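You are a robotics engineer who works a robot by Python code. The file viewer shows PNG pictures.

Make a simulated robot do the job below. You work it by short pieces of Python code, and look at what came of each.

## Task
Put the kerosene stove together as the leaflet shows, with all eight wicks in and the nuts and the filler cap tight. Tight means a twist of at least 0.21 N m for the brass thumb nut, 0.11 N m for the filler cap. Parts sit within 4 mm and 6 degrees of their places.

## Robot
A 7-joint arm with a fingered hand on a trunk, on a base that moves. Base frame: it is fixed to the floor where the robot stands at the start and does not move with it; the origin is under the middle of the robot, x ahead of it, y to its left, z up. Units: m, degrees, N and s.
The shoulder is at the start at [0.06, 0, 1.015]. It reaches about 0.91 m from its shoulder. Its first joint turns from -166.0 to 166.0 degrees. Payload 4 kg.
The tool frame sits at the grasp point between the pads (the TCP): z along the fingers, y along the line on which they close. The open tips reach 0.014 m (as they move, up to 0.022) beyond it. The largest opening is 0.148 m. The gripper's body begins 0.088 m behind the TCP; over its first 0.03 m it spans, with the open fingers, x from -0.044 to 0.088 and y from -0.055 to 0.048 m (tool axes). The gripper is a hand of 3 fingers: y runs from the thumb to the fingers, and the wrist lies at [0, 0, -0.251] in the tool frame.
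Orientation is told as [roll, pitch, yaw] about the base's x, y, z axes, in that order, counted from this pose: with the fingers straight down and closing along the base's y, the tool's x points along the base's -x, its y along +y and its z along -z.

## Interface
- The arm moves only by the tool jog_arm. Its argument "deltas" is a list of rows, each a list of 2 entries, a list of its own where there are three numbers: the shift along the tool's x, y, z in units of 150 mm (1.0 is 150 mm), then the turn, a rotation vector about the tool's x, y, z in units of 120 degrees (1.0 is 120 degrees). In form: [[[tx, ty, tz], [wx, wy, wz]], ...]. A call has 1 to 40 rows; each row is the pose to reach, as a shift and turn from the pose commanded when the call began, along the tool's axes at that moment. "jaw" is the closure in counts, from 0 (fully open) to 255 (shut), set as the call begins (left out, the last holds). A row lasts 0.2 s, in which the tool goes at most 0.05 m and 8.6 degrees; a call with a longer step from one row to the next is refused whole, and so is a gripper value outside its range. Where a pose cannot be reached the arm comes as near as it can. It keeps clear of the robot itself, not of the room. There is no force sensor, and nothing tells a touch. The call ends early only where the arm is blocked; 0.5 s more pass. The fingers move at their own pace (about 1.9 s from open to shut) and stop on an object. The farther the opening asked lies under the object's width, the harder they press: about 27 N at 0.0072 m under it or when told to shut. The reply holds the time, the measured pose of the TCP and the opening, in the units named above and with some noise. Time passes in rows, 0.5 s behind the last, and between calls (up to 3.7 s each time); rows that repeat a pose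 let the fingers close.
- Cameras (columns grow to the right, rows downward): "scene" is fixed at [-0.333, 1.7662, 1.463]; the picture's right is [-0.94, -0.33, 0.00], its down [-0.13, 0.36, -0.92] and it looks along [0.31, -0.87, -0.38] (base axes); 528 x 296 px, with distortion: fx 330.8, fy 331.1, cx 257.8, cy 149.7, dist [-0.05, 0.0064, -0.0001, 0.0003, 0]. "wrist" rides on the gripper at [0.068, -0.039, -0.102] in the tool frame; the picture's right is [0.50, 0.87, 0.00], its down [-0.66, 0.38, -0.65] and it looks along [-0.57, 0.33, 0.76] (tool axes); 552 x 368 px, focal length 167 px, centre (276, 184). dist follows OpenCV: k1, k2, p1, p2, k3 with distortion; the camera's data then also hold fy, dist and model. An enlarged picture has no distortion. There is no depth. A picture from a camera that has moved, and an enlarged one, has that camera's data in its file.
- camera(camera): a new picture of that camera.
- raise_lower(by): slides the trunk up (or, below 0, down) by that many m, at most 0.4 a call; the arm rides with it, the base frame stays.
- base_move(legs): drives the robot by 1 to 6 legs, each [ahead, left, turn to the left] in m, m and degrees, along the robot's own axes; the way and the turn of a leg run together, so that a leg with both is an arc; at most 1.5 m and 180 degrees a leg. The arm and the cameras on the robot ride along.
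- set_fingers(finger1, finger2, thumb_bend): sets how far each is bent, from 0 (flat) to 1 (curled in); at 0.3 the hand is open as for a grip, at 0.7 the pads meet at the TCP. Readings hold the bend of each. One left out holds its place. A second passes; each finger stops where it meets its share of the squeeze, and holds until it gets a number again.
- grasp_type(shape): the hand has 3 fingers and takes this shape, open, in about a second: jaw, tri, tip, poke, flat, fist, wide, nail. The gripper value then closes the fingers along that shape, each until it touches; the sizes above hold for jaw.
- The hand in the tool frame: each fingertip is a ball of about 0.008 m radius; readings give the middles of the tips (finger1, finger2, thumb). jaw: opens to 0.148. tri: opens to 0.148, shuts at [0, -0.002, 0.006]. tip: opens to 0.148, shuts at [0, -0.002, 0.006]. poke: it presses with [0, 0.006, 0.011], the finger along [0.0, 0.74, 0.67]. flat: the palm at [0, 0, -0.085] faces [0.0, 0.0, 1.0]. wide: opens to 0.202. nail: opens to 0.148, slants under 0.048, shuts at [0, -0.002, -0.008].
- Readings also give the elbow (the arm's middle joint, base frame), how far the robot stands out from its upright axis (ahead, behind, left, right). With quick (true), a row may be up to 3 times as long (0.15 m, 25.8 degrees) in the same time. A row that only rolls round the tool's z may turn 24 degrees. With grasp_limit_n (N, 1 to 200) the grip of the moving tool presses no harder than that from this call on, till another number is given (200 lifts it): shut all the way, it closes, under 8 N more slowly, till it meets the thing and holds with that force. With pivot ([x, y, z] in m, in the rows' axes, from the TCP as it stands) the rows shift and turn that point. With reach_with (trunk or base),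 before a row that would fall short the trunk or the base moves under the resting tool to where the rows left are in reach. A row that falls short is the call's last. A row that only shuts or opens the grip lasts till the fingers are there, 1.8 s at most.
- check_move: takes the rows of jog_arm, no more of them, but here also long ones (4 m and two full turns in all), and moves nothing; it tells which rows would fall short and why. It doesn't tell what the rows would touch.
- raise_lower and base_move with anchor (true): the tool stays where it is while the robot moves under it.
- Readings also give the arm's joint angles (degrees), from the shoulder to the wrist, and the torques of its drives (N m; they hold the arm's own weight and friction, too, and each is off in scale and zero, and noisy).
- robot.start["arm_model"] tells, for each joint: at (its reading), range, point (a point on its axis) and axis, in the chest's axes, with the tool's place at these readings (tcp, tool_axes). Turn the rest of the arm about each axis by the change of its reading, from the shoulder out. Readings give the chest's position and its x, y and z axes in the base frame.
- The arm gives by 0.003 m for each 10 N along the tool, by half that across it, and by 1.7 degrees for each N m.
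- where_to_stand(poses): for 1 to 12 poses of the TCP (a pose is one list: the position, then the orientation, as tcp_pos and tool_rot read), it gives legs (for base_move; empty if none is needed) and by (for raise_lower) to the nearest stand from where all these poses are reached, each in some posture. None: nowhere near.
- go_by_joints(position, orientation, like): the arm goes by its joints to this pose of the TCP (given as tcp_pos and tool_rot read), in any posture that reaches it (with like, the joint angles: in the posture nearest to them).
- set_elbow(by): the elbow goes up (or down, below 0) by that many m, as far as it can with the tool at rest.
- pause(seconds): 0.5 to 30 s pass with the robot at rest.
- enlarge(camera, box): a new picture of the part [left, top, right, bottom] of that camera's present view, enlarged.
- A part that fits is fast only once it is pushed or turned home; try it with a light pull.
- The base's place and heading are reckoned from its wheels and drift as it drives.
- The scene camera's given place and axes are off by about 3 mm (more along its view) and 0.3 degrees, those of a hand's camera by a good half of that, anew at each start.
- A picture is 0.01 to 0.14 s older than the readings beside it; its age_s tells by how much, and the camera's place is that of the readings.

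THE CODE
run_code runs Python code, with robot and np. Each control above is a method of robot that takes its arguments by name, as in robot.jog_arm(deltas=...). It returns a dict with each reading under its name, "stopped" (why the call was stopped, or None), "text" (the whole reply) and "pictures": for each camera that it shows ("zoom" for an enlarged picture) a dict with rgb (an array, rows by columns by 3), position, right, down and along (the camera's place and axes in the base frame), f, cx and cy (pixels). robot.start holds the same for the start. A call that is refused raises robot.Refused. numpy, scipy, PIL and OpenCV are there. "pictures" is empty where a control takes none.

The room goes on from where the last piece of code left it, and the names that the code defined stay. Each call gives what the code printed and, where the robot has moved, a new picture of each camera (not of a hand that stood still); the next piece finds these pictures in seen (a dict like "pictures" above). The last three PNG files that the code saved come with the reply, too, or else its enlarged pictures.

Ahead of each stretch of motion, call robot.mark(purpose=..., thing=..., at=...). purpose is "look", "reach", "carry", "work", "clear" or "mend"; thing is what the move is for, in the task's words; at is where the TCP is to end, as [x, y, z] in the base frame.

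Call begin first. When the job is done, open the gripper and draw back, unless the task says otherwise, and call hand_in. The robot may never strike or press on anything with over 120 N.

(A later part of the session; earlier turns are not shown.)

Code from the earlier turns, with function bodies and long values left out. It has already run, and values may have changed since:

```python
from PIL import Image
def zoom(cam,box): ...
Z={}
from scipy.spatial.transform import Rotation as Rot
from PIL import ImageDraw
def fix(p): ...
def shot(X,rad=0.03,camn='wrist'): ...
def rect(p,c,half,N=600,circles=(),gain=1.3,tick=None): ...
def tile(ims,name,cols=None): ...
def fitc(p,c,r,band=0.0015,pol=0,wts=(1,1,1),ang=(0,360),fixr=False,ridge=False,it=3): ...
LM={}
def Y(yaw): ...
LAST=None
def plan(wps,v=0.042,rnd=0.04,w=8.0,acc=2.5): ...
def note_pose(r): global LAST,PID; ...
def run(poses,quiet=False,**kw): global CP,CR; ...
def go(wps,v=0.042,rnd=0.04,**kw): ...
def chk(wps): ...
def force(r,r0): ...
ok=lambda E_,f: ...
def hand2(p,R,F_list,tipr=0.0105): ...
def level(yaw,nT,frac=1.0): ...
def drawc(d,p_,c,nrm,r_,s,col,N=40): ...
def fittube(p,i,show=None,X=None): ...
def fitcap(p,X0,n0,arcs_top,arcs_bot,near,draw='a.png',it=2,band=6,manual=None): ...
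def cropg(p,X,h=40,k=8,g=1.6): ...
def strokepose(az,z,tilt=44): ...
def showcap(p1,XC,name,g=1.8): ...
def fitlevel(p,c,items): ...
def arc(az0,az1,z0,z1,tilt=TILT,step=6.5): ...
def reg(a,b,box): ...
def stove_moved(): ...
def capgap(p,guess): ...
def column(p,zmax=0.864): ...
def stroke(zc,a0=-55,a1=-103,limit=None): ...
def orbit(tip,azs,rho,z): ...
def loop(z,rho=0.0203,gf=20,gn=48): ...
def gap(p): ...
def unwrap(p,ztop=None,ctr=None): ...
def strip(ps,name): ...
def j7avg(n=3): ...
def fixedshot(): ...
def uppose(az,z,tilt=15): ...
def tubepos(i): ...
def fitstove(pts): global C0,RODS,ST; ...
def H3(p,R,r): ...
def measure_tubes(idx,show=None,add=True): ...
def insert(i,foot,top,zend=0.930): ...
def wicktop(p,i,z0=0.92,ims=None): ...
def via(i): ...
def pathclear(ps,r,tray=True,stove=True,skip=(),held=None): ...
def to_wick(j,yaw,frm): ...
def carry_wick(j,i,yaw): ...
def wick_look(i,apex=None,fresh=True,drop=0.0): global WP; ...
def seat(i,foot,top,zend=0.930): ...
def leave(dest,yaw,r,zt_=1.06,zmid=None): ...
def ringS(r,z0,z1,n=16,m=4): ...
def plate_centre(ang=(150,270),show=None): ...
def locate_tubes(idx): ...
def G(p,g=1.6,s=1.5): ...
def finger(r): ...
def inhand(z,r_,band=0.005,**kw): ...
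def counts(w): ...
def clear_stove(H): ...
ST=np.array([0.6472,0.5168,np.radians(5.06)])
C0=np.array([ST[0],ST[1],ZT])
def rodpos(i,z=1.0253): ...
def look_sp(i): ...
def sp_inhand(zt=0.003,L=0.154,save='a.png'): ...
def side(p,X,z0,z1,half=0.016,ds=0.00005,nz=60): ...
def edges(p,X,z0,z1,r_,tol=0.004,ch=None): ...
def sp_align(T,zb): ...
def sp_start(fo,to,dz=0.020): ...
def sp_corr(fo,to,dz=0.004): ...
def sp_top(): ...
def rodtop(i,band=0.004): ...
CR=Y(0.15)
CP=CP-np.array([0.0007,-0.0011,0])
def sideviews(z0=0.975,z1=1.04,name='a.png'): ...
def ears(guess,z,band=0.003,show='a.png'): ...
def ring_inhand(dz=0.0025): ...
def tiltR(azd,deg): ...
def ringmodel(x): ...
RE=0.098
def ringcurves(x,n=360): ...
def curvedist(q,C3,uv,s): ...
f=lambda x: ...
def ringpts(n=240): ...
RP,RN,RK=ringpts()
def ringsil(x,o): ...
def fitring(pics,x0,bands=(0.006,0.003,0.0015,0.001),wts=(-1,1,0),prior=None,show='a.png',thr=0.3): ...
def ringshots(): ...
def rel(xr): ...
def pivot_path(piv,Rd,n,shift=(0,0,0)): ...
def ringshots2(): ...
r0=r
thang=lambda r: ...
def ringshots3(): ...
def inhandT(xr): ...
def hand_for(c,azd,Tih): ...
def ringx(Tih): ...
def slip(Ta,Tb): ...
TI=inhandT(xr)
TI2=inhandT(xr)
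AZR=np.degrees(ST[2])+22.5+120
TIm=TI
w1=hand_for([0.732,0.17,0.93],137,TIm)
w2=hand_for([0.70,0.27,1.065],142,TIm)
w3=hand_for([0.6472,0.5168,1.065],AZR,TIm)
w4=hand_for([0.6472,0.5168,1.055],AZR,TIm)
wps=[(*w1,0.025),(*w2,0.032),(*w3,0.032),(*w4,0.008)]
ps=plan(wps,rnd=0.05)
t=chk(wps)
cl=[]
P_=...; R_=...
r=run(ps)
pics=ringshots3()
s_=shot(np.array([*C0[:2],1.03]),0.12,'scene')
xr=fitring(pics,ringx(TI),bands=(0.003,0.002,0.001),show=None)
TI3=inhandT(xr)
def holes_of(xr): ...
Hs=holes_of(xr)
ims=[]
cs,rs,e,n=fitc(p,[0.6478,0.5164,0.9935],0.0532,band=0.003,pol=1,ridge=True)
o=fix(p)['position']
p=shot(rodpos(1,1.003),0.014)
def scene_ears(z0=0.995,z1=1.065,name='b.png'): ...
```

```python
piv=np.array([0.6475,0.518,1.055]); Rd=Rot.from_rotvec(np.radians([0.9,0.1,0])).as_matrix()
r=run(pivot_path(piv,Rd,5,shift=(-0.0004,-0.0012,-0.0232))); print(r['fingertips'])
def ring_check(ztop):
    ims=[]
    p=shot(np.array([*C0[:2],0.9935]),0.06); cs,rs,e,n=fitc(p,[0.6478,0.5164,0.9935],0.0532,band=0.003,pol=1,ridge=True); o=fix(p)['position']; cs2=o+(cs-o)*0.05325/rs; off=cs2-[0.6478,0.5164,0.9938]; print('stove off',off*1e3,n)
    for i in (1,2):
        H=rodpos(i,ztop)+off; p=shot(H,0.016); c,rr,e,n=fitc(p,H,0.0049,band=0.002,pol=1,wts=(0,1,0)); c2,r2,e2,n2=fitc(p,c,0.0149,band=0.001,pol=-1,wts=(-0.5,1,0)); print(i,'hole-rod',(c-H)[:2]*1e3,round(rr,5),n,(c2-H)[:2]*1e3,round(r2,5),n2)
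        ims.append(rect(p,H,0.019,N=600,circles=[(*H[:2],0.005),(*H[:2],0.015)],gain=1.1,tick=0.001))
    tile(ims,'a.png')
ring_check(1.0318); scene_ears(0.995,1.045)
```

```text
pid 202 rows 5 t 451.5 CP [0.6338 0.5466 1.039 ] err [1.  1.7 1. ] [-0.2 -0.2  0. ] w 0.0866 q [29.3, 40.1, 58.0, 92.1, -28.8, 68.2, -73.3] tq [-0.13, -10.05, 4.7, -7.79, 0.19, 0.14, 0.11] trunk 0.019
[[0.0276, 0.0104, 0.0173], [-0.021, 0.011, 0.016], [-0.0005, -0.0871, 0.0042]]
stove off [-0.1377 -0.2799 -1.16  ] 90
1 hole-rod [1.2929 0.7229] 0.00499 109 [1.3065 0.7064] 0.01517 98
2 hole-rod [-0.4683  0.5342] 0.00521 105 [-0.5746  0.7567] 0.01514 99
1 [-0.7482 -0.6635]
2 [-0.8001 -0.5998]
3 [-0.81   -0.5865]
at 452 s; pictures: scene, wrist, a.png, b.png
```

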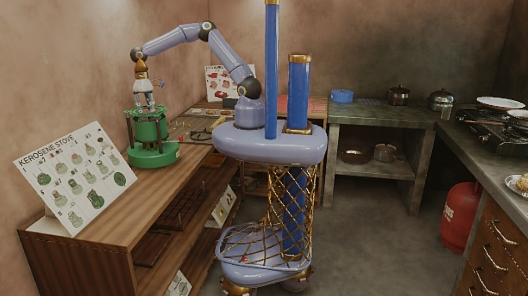

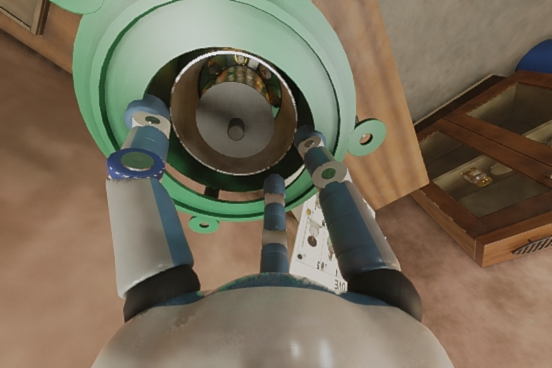

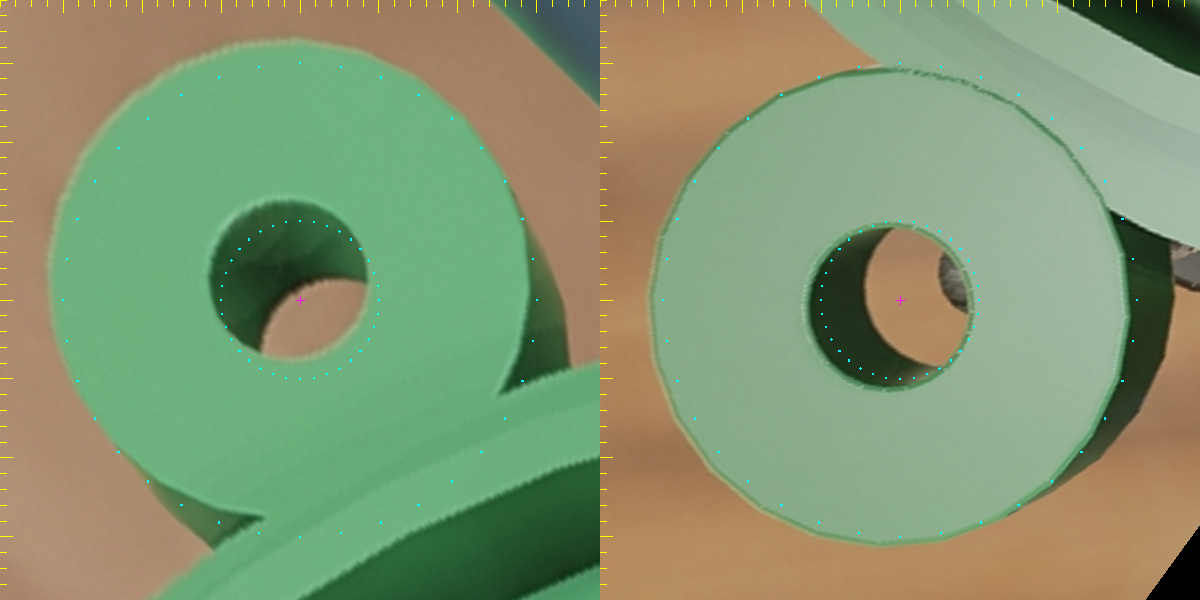

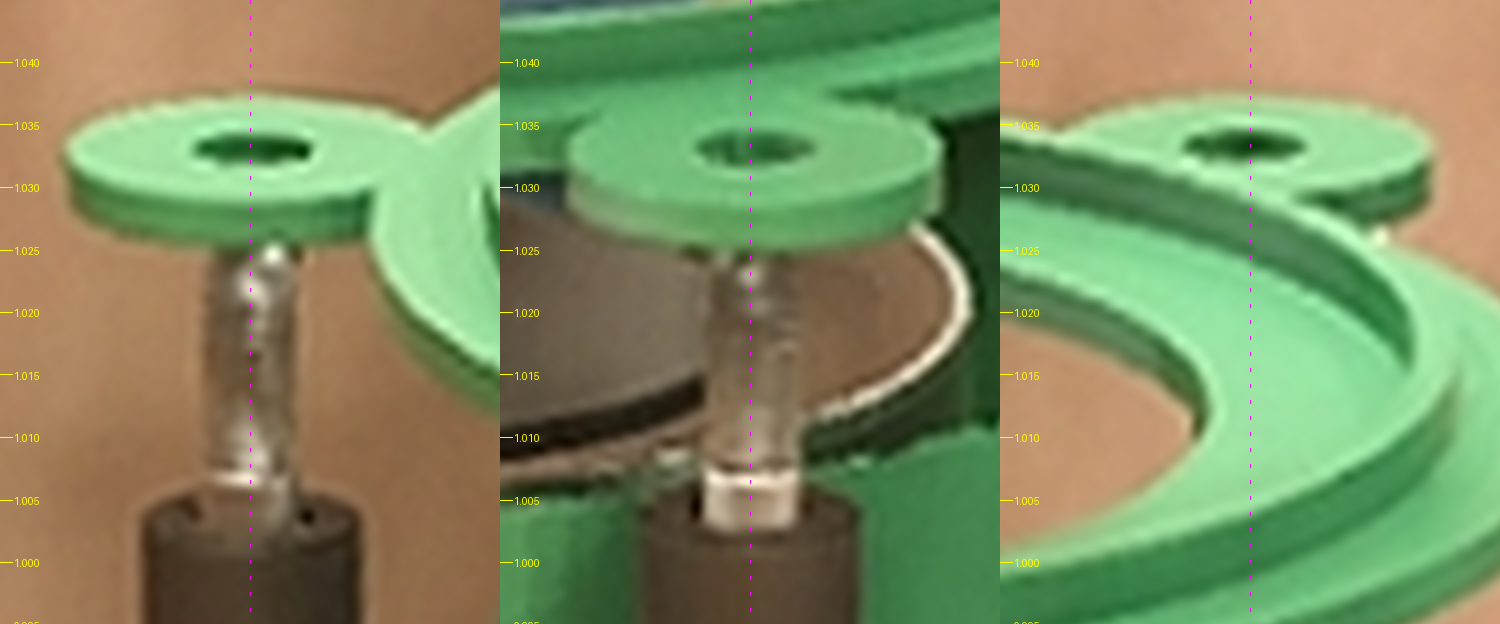

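```python
r0=LAST
r=go([(CP+[0.0001,0.0003,-0.002],None,0.002),(CP+[0.0001,0.0003,-0.015],None,0.003)],rnd=0.001); print(force(r,r0),r['fingertips'])
ring_check(1.018); scene_ears(0.995,1.045)
```

```text
pid 203 rows 7 t 453.4 CP [0.6339 0.5469 1.024 ] err [ 0.7 -0.8 -0.5] [-0.3  0.1  0. ] w 0.0866 q [28.9, 41.2, 57.0, 93.3, -29.6, 66.2, -73.0] tq [0.45, -10.76, 5.32, -7.31, 0.26, 0.12, 0.1] trunk 0.019
[ 0.144  -0.0317 -1.114 ] [[0.0276, 0.0104, 0.0173], [-0.021, 0.011, 0.016], [-0.0005, -0.0871, 0.0042]]
stove off [0.4711 0.1009 0.0225] 72
1 hole-rod [-2.1987 -1.323 ] 0.00489 63 [-2.1974 -1.3322] 0.01484 87
2 hole-rod [-0.3891 -1.3912] 0.00507 57 [-0.3154 -1.4989] 0.01479 98
1 [-0.7482 -0.6635]
2 [-0.8001 -0.5998]
3 [-0.81   -0.5865]
at 453 s; pictures: scene, wrist, a.png, b.png
```

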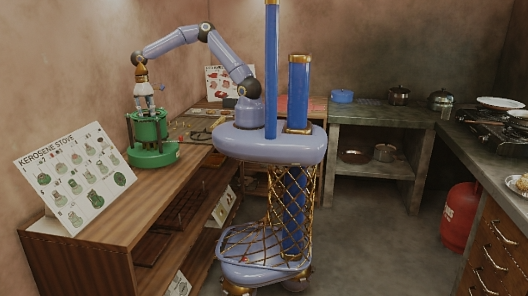

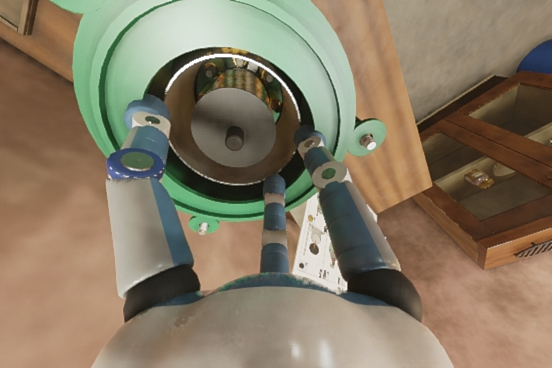

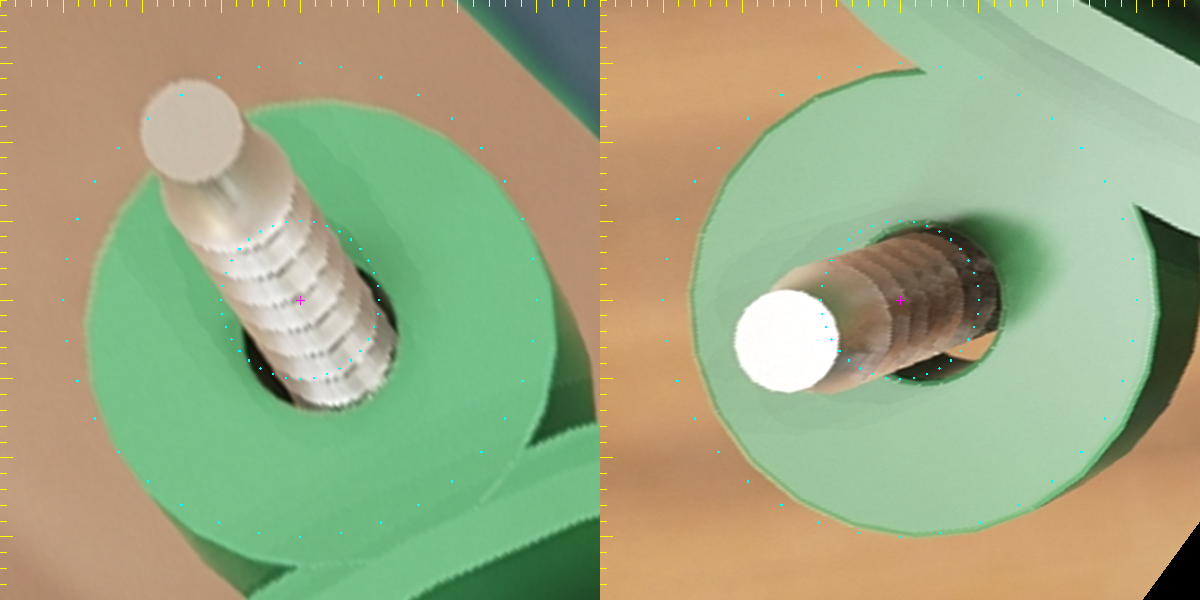

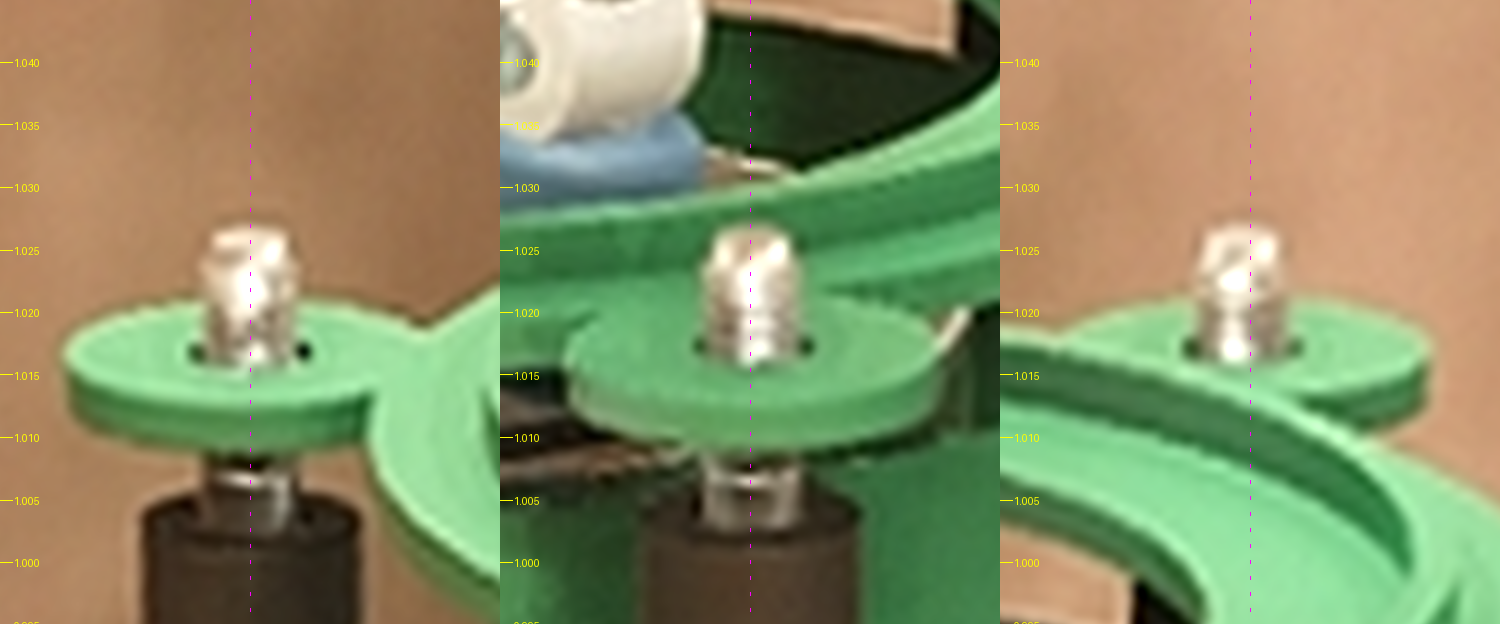

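```python
r0=LAST
r=go([(CP+[0.0003,-0.0002,-0.0072],None,0.002)]); print(force(r,r0),r['fingertips'])
ring_check(1.010); scene_ears(0.995,1.035)
```

```text
pid 204 rows 6 t 455.0 CP [0.6342 0.5467 1.0168] err [-1.   0.2  1.4] [ 0.  -0.1  0.1] w 0.0859 q [28.8, 41.6, 56.7, 93.8, -30.0, 65.2, -73.0] tq [1.15, -9.63, 3.82, -6.54, -0.08, 0.21, 0.19] trunk 0.019
[-0.5143  1.1214  3.9628] [[0.0264, 0.0091, 0.017], [-0.0212, 0.0099, 0.0148], [0.0002, -0.0883, 0.0038]]
stove off [ 0.2969 -1.0366 -1.4923] 67
1 hole-rod [2.064  0.2976] 0.00513 68 [2.1753 0.1212] 0.01511 85
2 hole-rod [0.8342 0.8629] 0.00512 75 [0.9473 0.725 ] 0.01496 85
1 [-0.7482 -0.6635]
2 [-0.8001 -0.5998]
3 [-0.81   -0.5865]
at 455 s; pictures: scene, wrist, a.png, b.png
```

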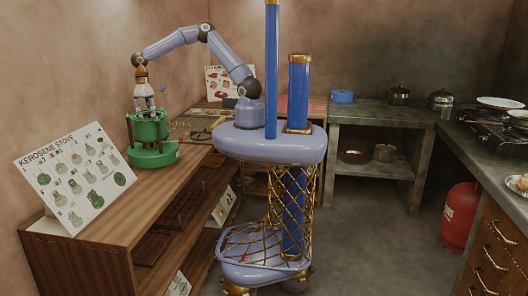

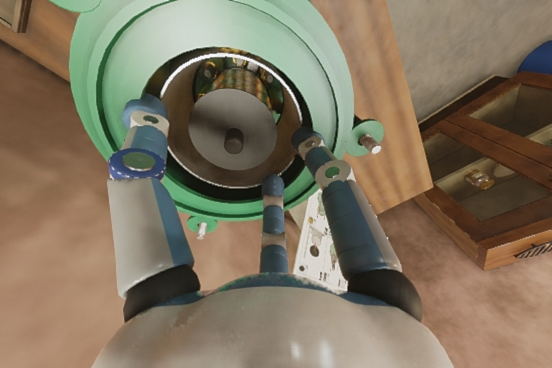

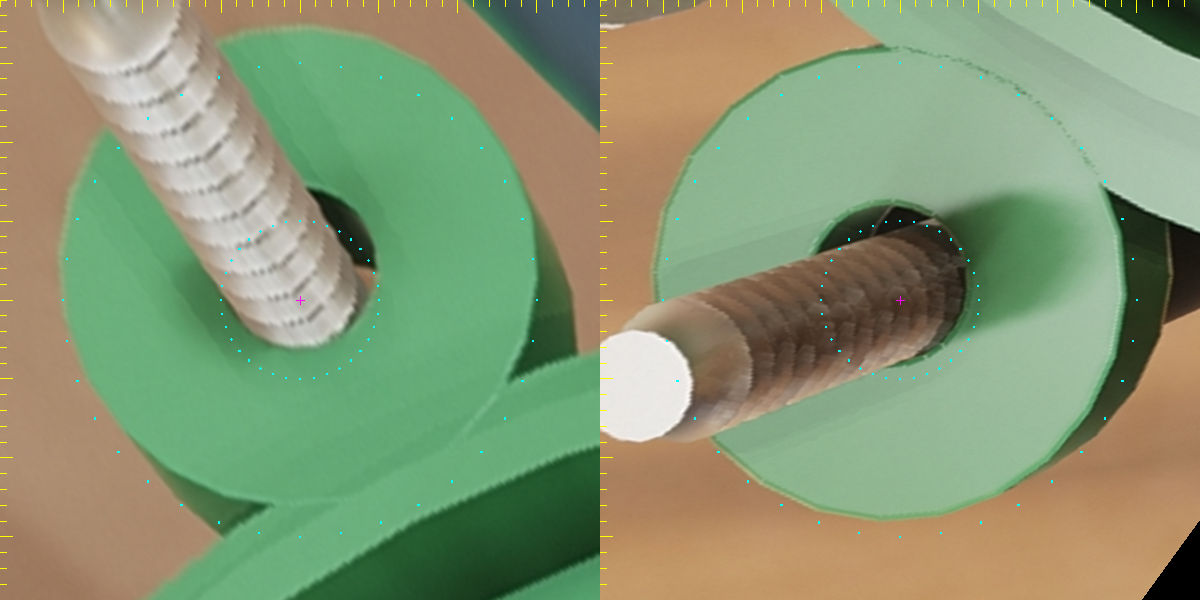

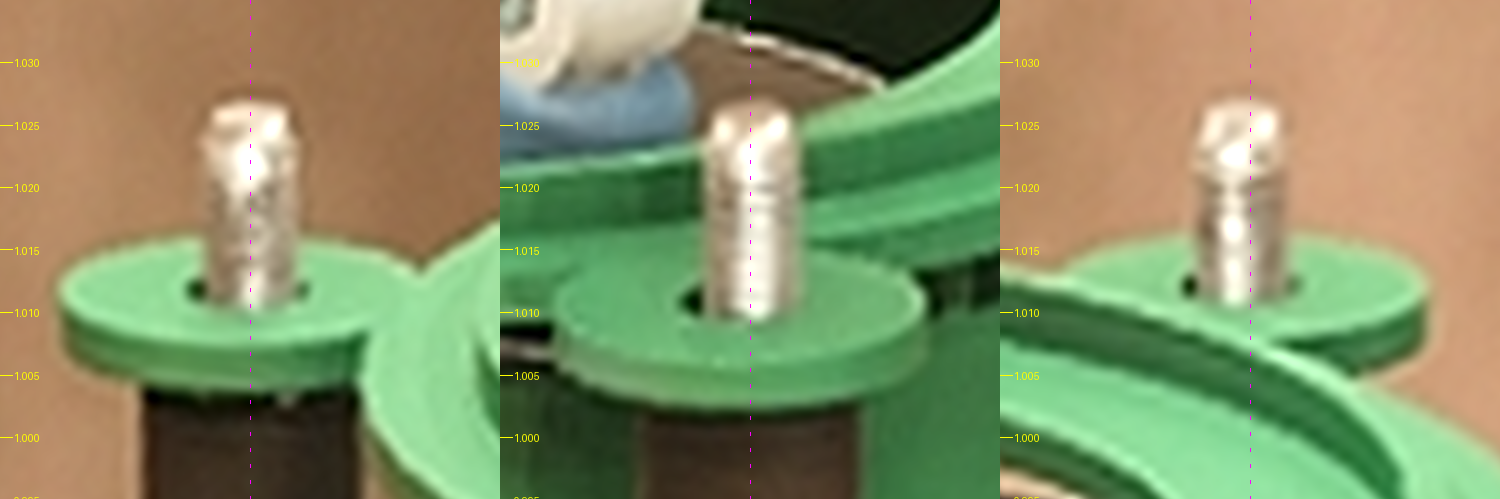

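```python
robot.mark(purpose='clear',thing='top ring',at=[float(CP[0]),float(CP[1]),1.06])
r=robot.set_fingers(thumb_bend=0.33); note_pose(r); print(r['fingertips'],r['bend'])
d_=CR@np.array([0,-1.0,0]); d_[2]=0; d_/=np.linalg.norm(d_)
r=go([(CP+d_*0.005+[0,0,0.003],None,0.003)]); print(force(r,r0),r['fingertips'])
ring_check(1.0078); scene_ears(0.995,1.035)
```

```text
[[0.027, 0.0158, 0.0166], [-0.0233, 0.0171, 0.0163], [0.0001, -0.0814, 0.0044]] [0.53, 0.55, 0.36]
pid 206 rows 4 t 457.2 CP [0.6364 0.5423 1.0198] err [-0.6 -1.3  0.3] [-0.3 -0.1  0.1] w 0.0763 q [29.3, 41.4, 56.7, 93.5, -29.9, 65.8, -73.5] tq [-1.2, -10.11, 5.19, -6.9, 0.41, -0.09, 0.11] trunk 0.019
[ 0.1384 -1.6342  2.7432] [[0.0303, 0.0141, 0.0168], [-0.0297, 0.0118, 0.0161], [0.0, -0.0722, 0.0095]]
stove off [ 0.5491  1.8305 -0.5008] 61
1 hole-rod [-0.3821 -0.7631] 0.00462 42 [-0.2911 -0.6199] 0.01459 59
2 hole-rod [-1.0033  2.4763] 0.00519 60 [-1.1536  2.5622] 0.01547 92
1 [-0.7482 -0.6635]
2 [-0.8001 -0.5998]
3 [-0.81   -0.5865]
at 457 s; pictures: scene, wrist, a.png, b.png
```

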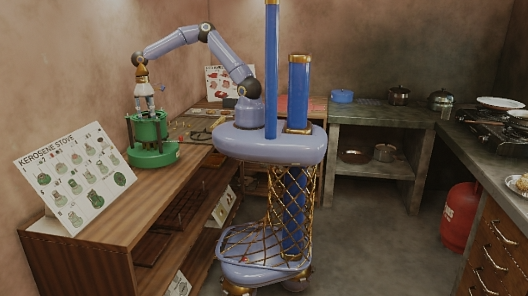

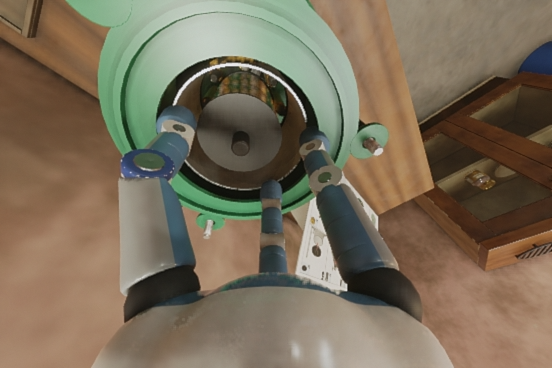

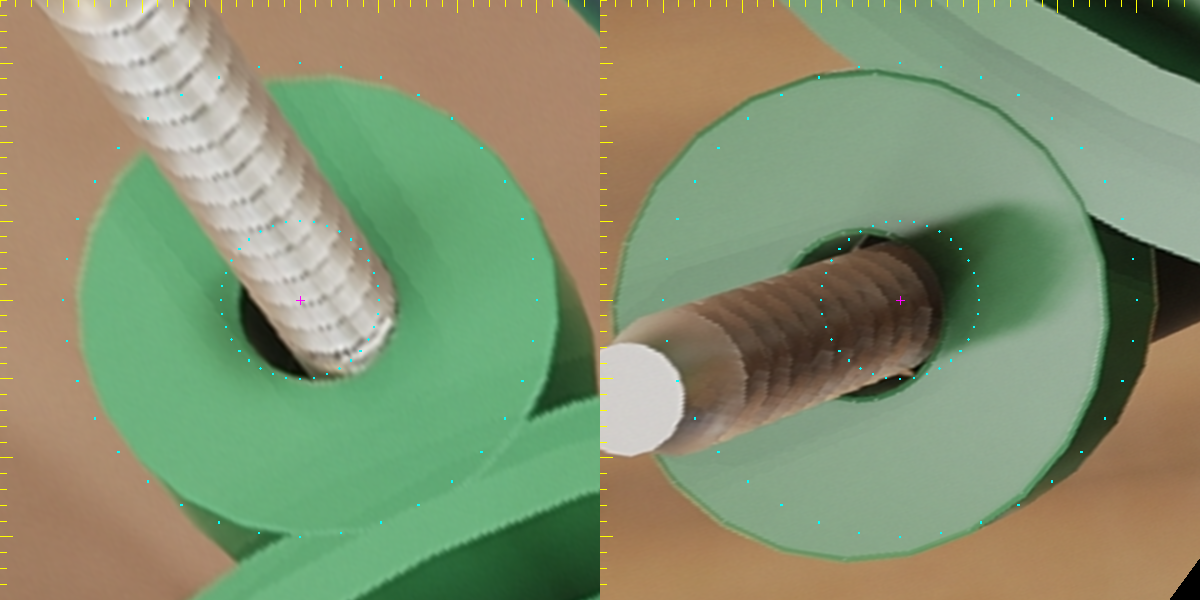

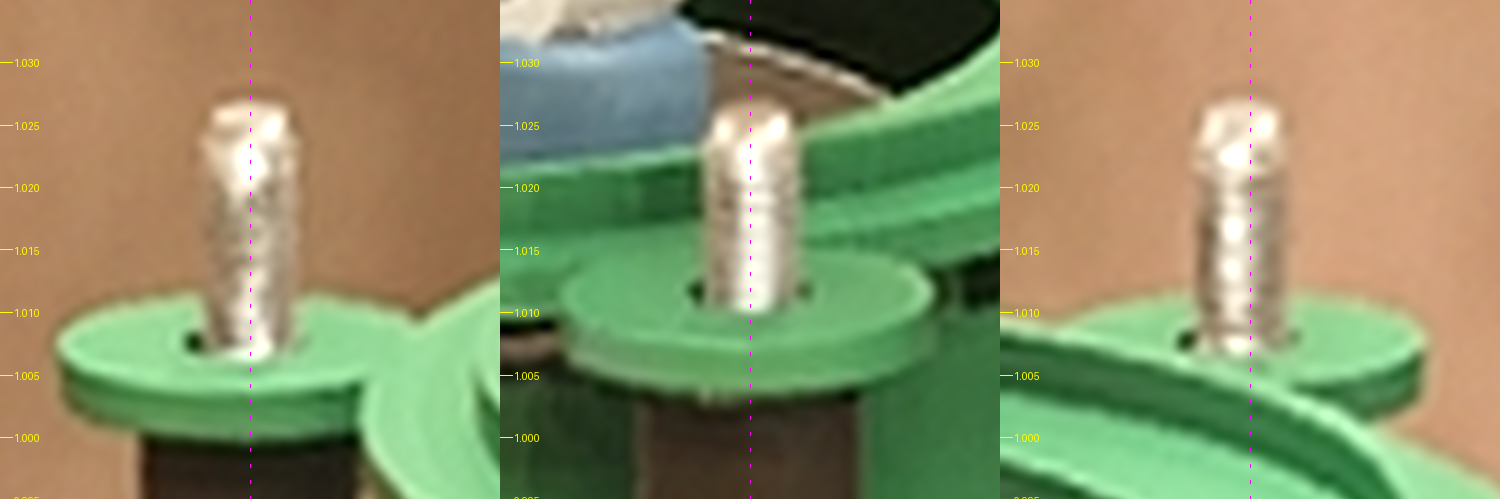

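```python
r=robot.set_fingers(finger1=0.8,finger2=0.8,thumb_bend=0.42); note_pose(r); print(r['fingertips'],r['bend'],force(r,r0))
scene_ears(0.995,1.035)
```

```text
[[0.0296, 0.0162, 0.0174], [-0.0059, 0.0038, 0.0071], [-0.0001, -0.0602, 0.006]] [0.52, 0.69, 0.44] [ 0.4493 -1.1026  1.3776]
1 [-0.7482 -0.6635]
2 [-0.8001 -0.5998]
3 [-0.81   -0.5865]
at 458 s; pictures: scene, wrist, b.png
```

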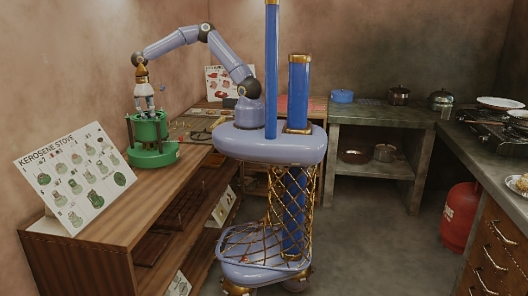

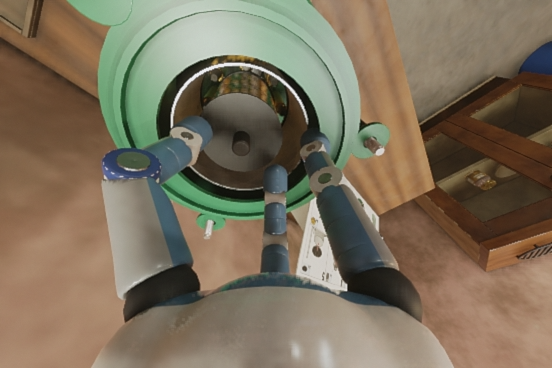

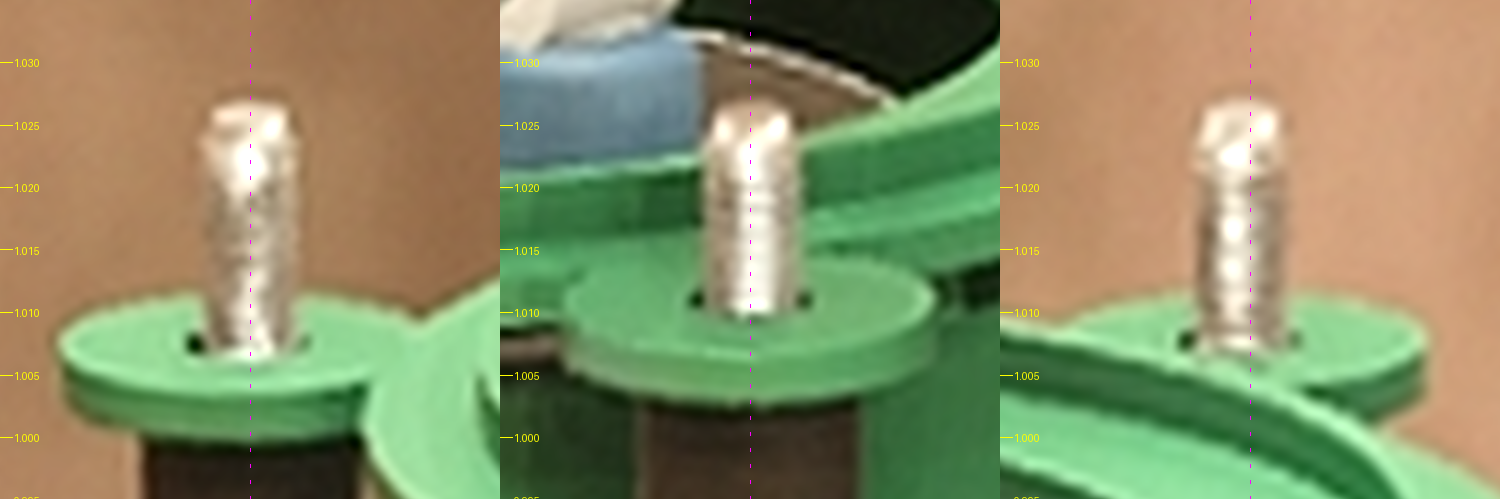

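```python
d_=np.array([np.cos(np.radians(335)),np.sin(np.radians(335)),0])
r=go([(CP+d_*0.006,None,0.003)]); print(force(r,r0),r['fingertips'],r['bend'])
scene_ears(0.995,1.035)
```

```text
pid 208 rows 4 t 459.8 CP [0.6418 0.5397 1.0198] err [ 0.3 -0.6 -1.3] [-0.3 -0.2  0. ] w 0.0718 q [29.0, 42.0, 56.3, 92.3, -30.2, 66.3, -73.9] tq [-0.82, -10.06, 5.21, -6.86, 0.4, 0.13, 0.11] trunk 0.019
[ 0.6712 -0.9166  1.9868] [[0.0302, 0.0207, 0.0172], [0.0054, -0.0034, -0.0053], [-0.0001, -0.0602, 0.006]] [0.5, 0.78, 0.44]
1 [-0.7482 -0.6635]
2 [-0.8001 -0.5998]
3 [-0.81   -0.5865]
at 460 s; pictures: scene, wrist, b.png
```

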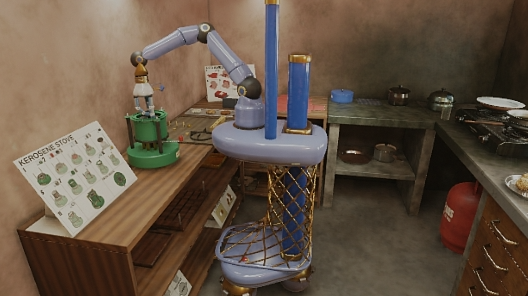

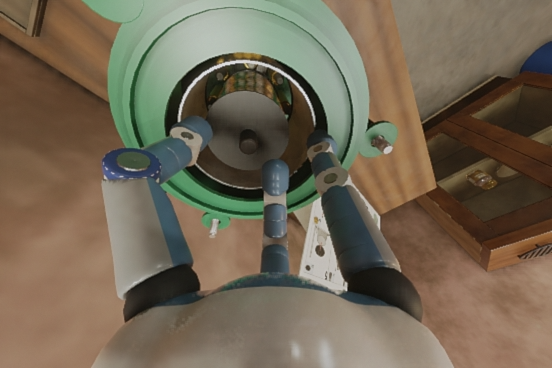

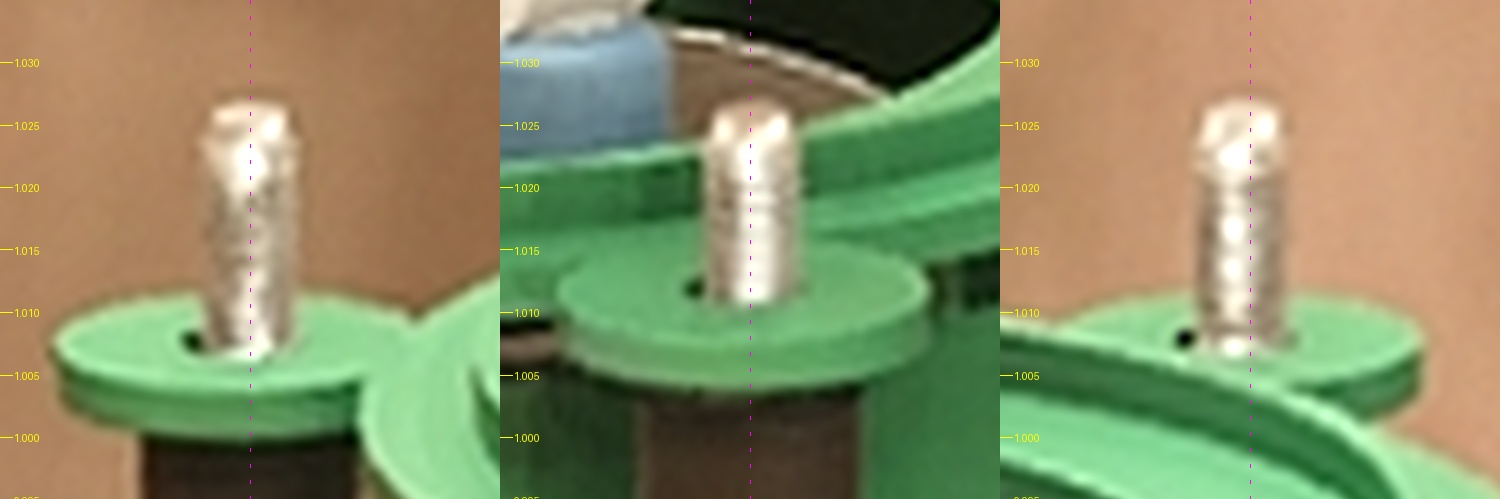

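```python
d_=np.array([np.cos(np.radians(345)),np.sin(np.radians(345)),0])
r=go([(CP+d_*0.007+[0,0,0.002],None,0.003)]); print(force(r,r0),r['fingertips'],r['bend'])
r=robot.set_fingers(finger1=0.68,finger2=0.62,thumb_bend=0.55); note_pose(r); print(r['fingertips'],r['bend'],force(r,r0))
scene_ears(0.995,1.035)
```

```text
pid 209 rows 4 t 461.1 CP [0.6486 0.5379 1.0218] err [ 0.  -0.9  0.5] [-0.3 -0.2  0. ] w 0.0777 q [28.6, 42.7, 56.0, 90.6, -30.4, 67.2, -74.6] tq [-0.56, -10.85, 5.42, -6.22, 0.46, 0.07, 0.06] trunk 0.019
[ 0.7228 -1.123   1.8919] [[0.0337, 0.0257, 0.0171], [0.0071, -0.0037, -0.0094], [-0.0001, -0.0602, 0.006]] [0.47, 0.8, 0.44]
[[0.0285, 0.0141, 0.0151], [-0.0189, 0.0105, 0.0058], [0.0001, -0.0365, 0.0061]] [0.54, 0.63, 0.55] [ 0.1938 -0.39    2.1069]
1 [-0.7482 -0.6635]
2 [-0.8001 -0.5998]
3 [-0.81   -0.5865]
at 462 s; pictures: scene, wrist, b.png
```

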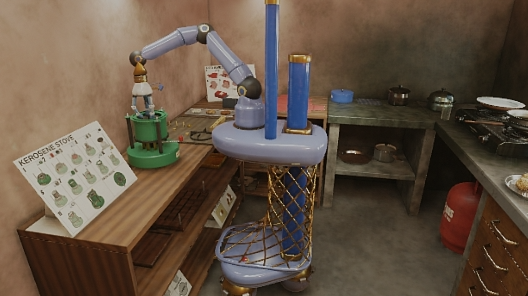

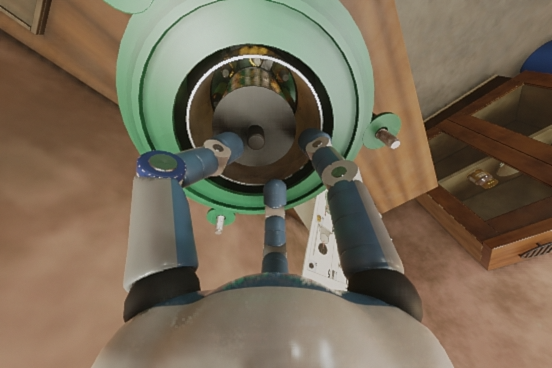

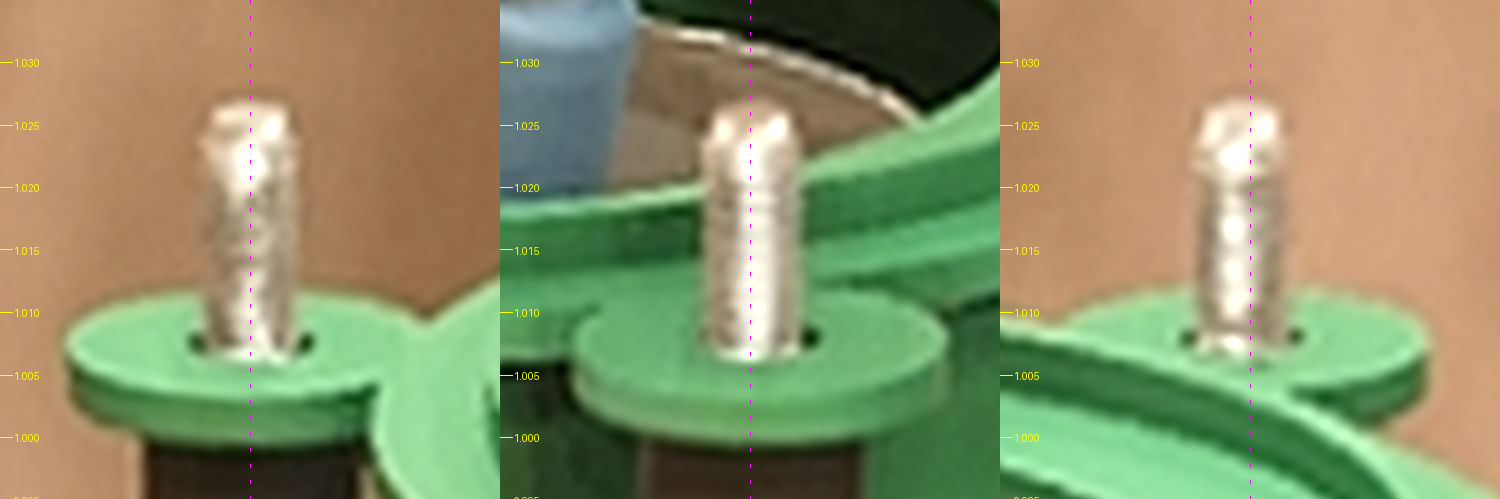

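```python
robot.mark(purpose='clear',thing='top ring',at=[0.66,0.49,1.075])
r=go([(CP+[0,0,0.025],None,0.012),([0.655,0.505,1.075],Y(28),0.025)],rnd=0.012); print(r['fingertips'],r['bend'])
r=robot.grasp_type(shape='jaw'); note_pose(r); WMAX=0.148; print(r['fingertips'])
p=shot(np.array([*C0[:2],0.9935]),0.06); cs,rs,e,n=fitc(p,[0.6478,0.5164,0.9935],0.0532,band=0.003,pol=1,ridge=True); print('sleeve',cs,rs,n)
print('disc',fitc(p,[0.6475,0.5165,0.990],0.0341,band=0.003,pol=-1,ang=(-60,170)))
for i in (1,2,3):
    try:
        p_,c,rr,n=rodtop(i,0.003); print(i,(c-rodpos(i))*1e3,rr,n)
    except Exception as ex: print(i,'fail')
p=shot(np.array([*C0[:2],1.008]),0.115); G(p,1.2,2.5).save('a.png')
s_=shot(np.array([*C0[:2],0.94]),0.19,'scene'); G(s_,1.5,2.5).save('b.png')
rect(Z['w0a'] if False else Z['w0e'],[0.535,-0.03,0.802],0.08,N=700).save('c.png')
```

```text
pid 211 rows 6 t 463.9 CP [0.655 0.505 1.075] err [1.2 0.3 1.3] [-0.2  0.2 -0.1] w 0.043 q [32.1, 36.6, 58.8, 89.7, -32.4, 72.6, -77.3] tq [-0.25, -9.35, 4.27, -7.71, 0.08, 0.2, 0.07] trunk 0.019
[[0.0285, 0.0141, 0.0151], [-0.0189, 0.0105, 0.0058], [0.0001, -0.0365, 0.0061]] [0.54, 0.62, 0.55]
[[0.0681, 0.0404, 0.0067], [-0.0689, 0.0398, 0.0075], [0.0004, -0.0803, 0.0071]]
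sleeve [0.6486 0.5178 0.9935] 0.05318303462362912 102
disc (array([0.6488, 0.515 , 0.99  ]), np.float64(0.03416510304627766), 0.04665202697129445, 118)
1 [ 0.7711 -0.289   0.    ] 0.0029828961954911 120
2 [ 0.0377 -2.7624  0.    ] 0.003225738814932667 48
3 [ 0.7358 -0.2876  0.    ] 0.0029943059766942897 120
at 465 s; pictures: scene, wrist, a.png, b.png, c.png
```

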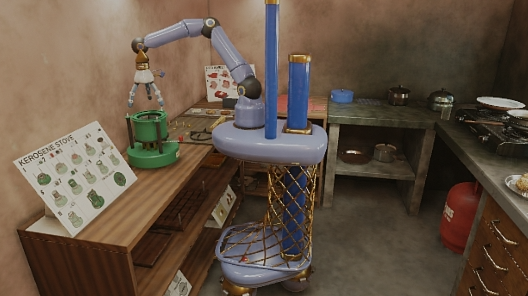

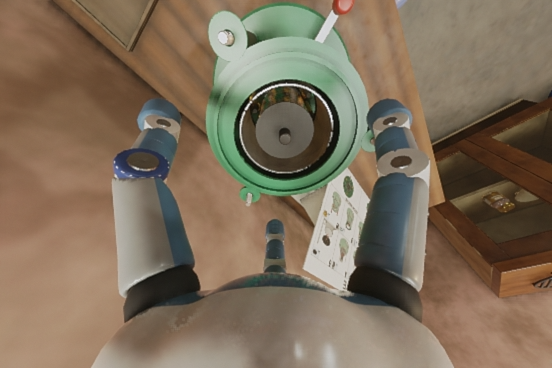

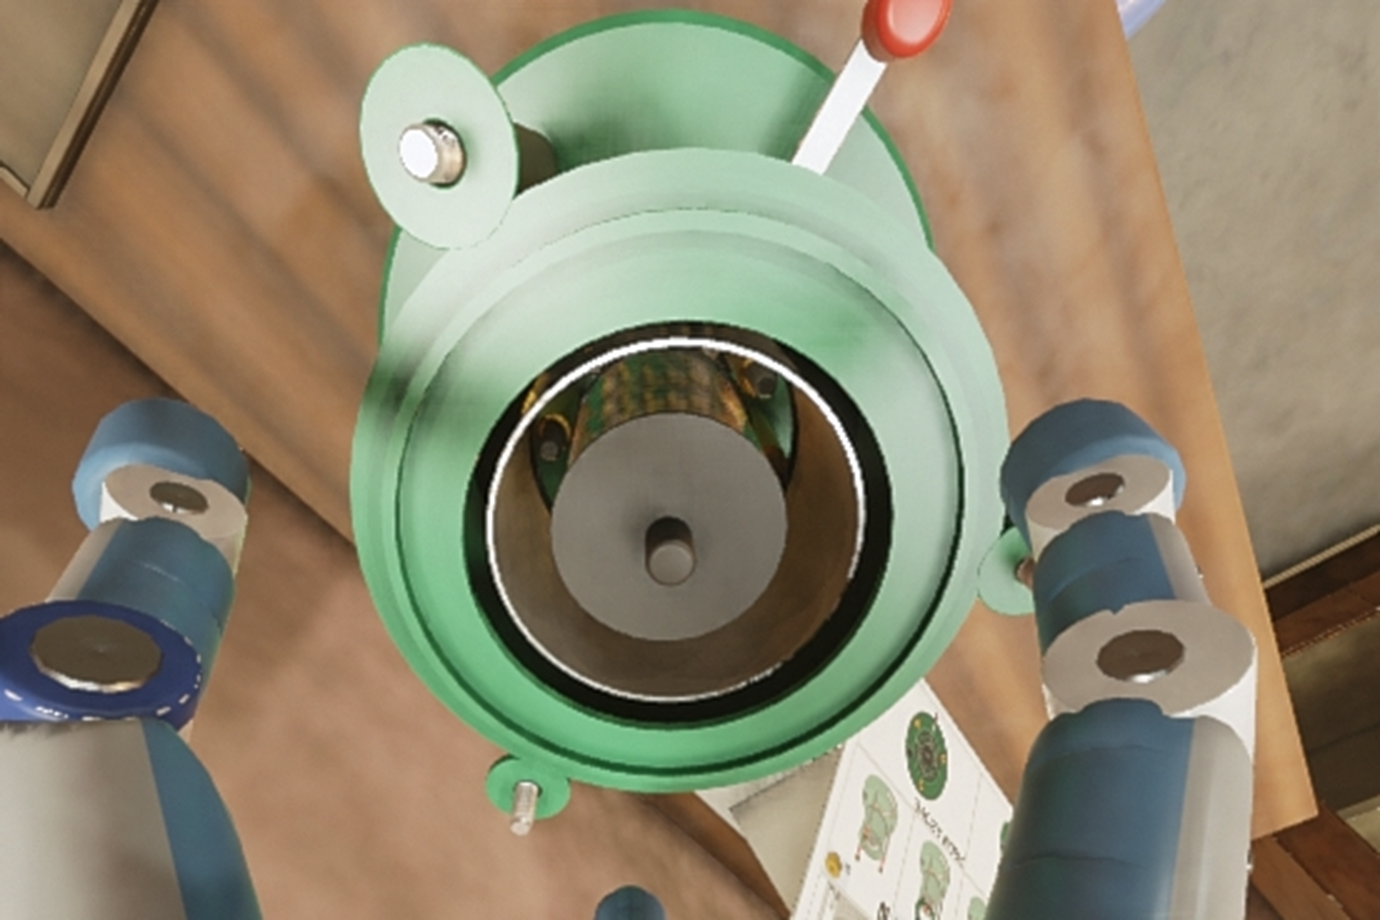

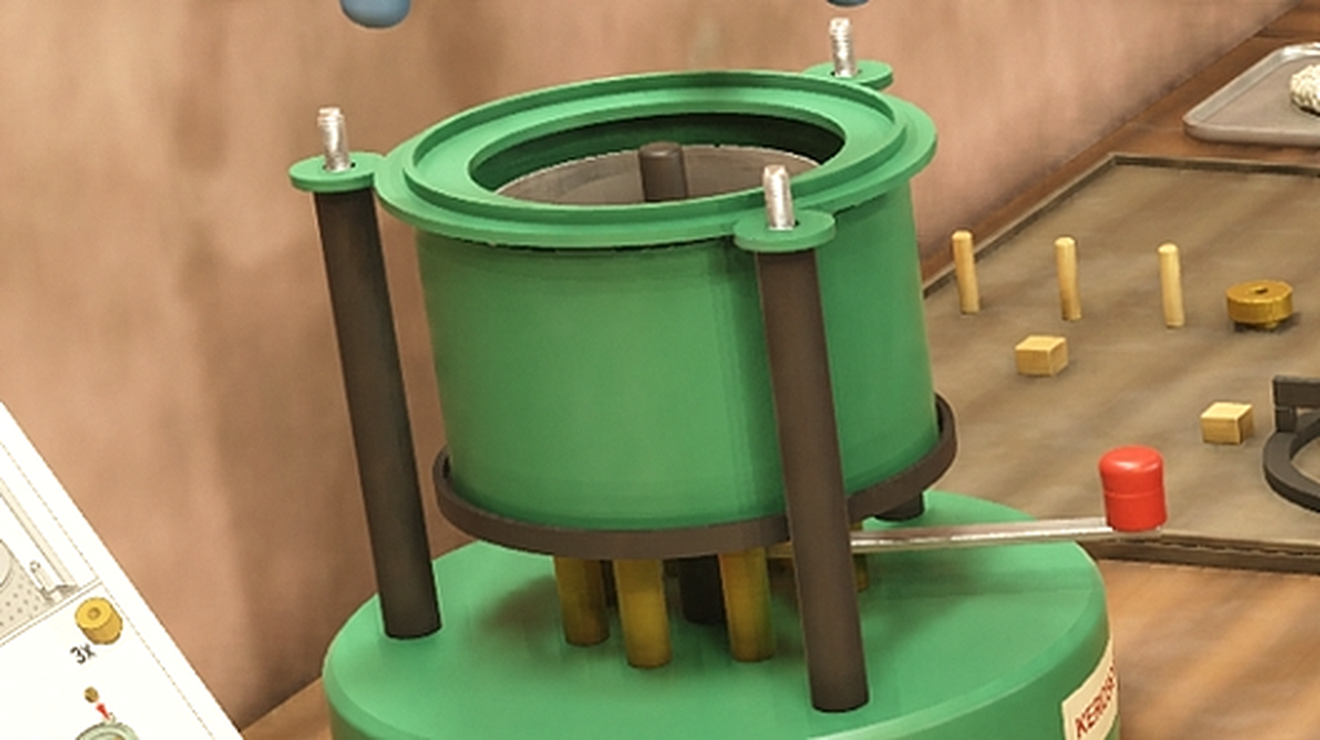

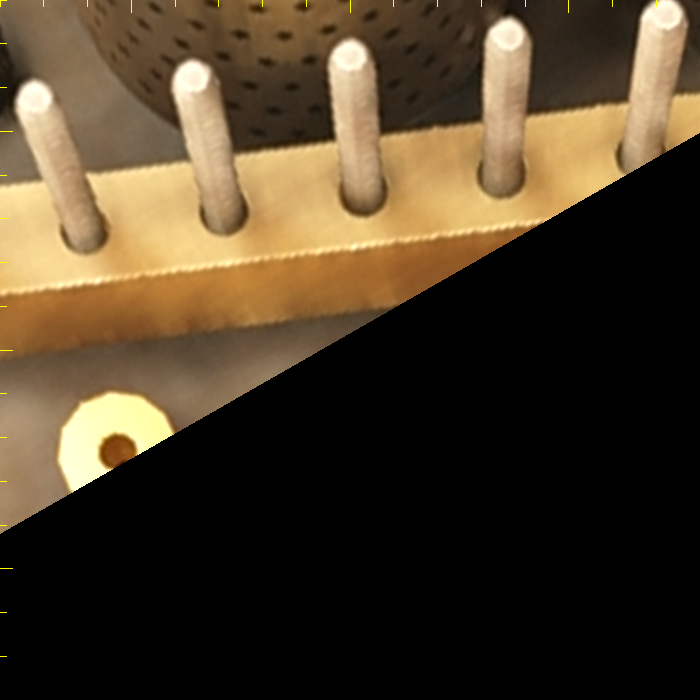

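```python
s_=shot(LM['nutC'],0.02,'scene'); a=cropg(s_,LM['nutC']-[0,0,0.007],30,10,1.5)
I,s,z,e=side(s_,LM['nutC'],0.775,0.815,half=0.022,ds=0.00008,nz=500); im=Image.fromarray(np.clip(I*1.5,0,255).astype(np.uint8)); d=ImageDraw.Draw(im)
for zz in np.arange(0.775,0.815,0.005): y=(0.815-zz)/0.00008; d.line([0,y,12,y],fill=(255,255,0)); d.text((14,y-5),'%.3f'%zz,fill=(255,255,0))
tile([a,im,G(Z['nutC136'],1.2,1)],'a.png')
l=zoom('scene',[45,165,133,214.3]); l2=zoom('scene',[45,190,133,239.3]); tile([G(l,1.0,3),G(l2,1.0,3)],'b.png',1)
print([ (k,Z[k].get('pid')) for k in Z if k.startswith('w') or k.startswith('k')])
```

```text
Traceback (most recent call last):
  File "code186", line 6, in <module>
    print([ (k,Z[k].get('pid')) for k in Z if k.startswith('w') or k.startswith('k')])
               ^^^^^^^^
AttributeError: 'tuple' object has no attribute 'get'
at 465 s; pictures: a.png, b.png
```

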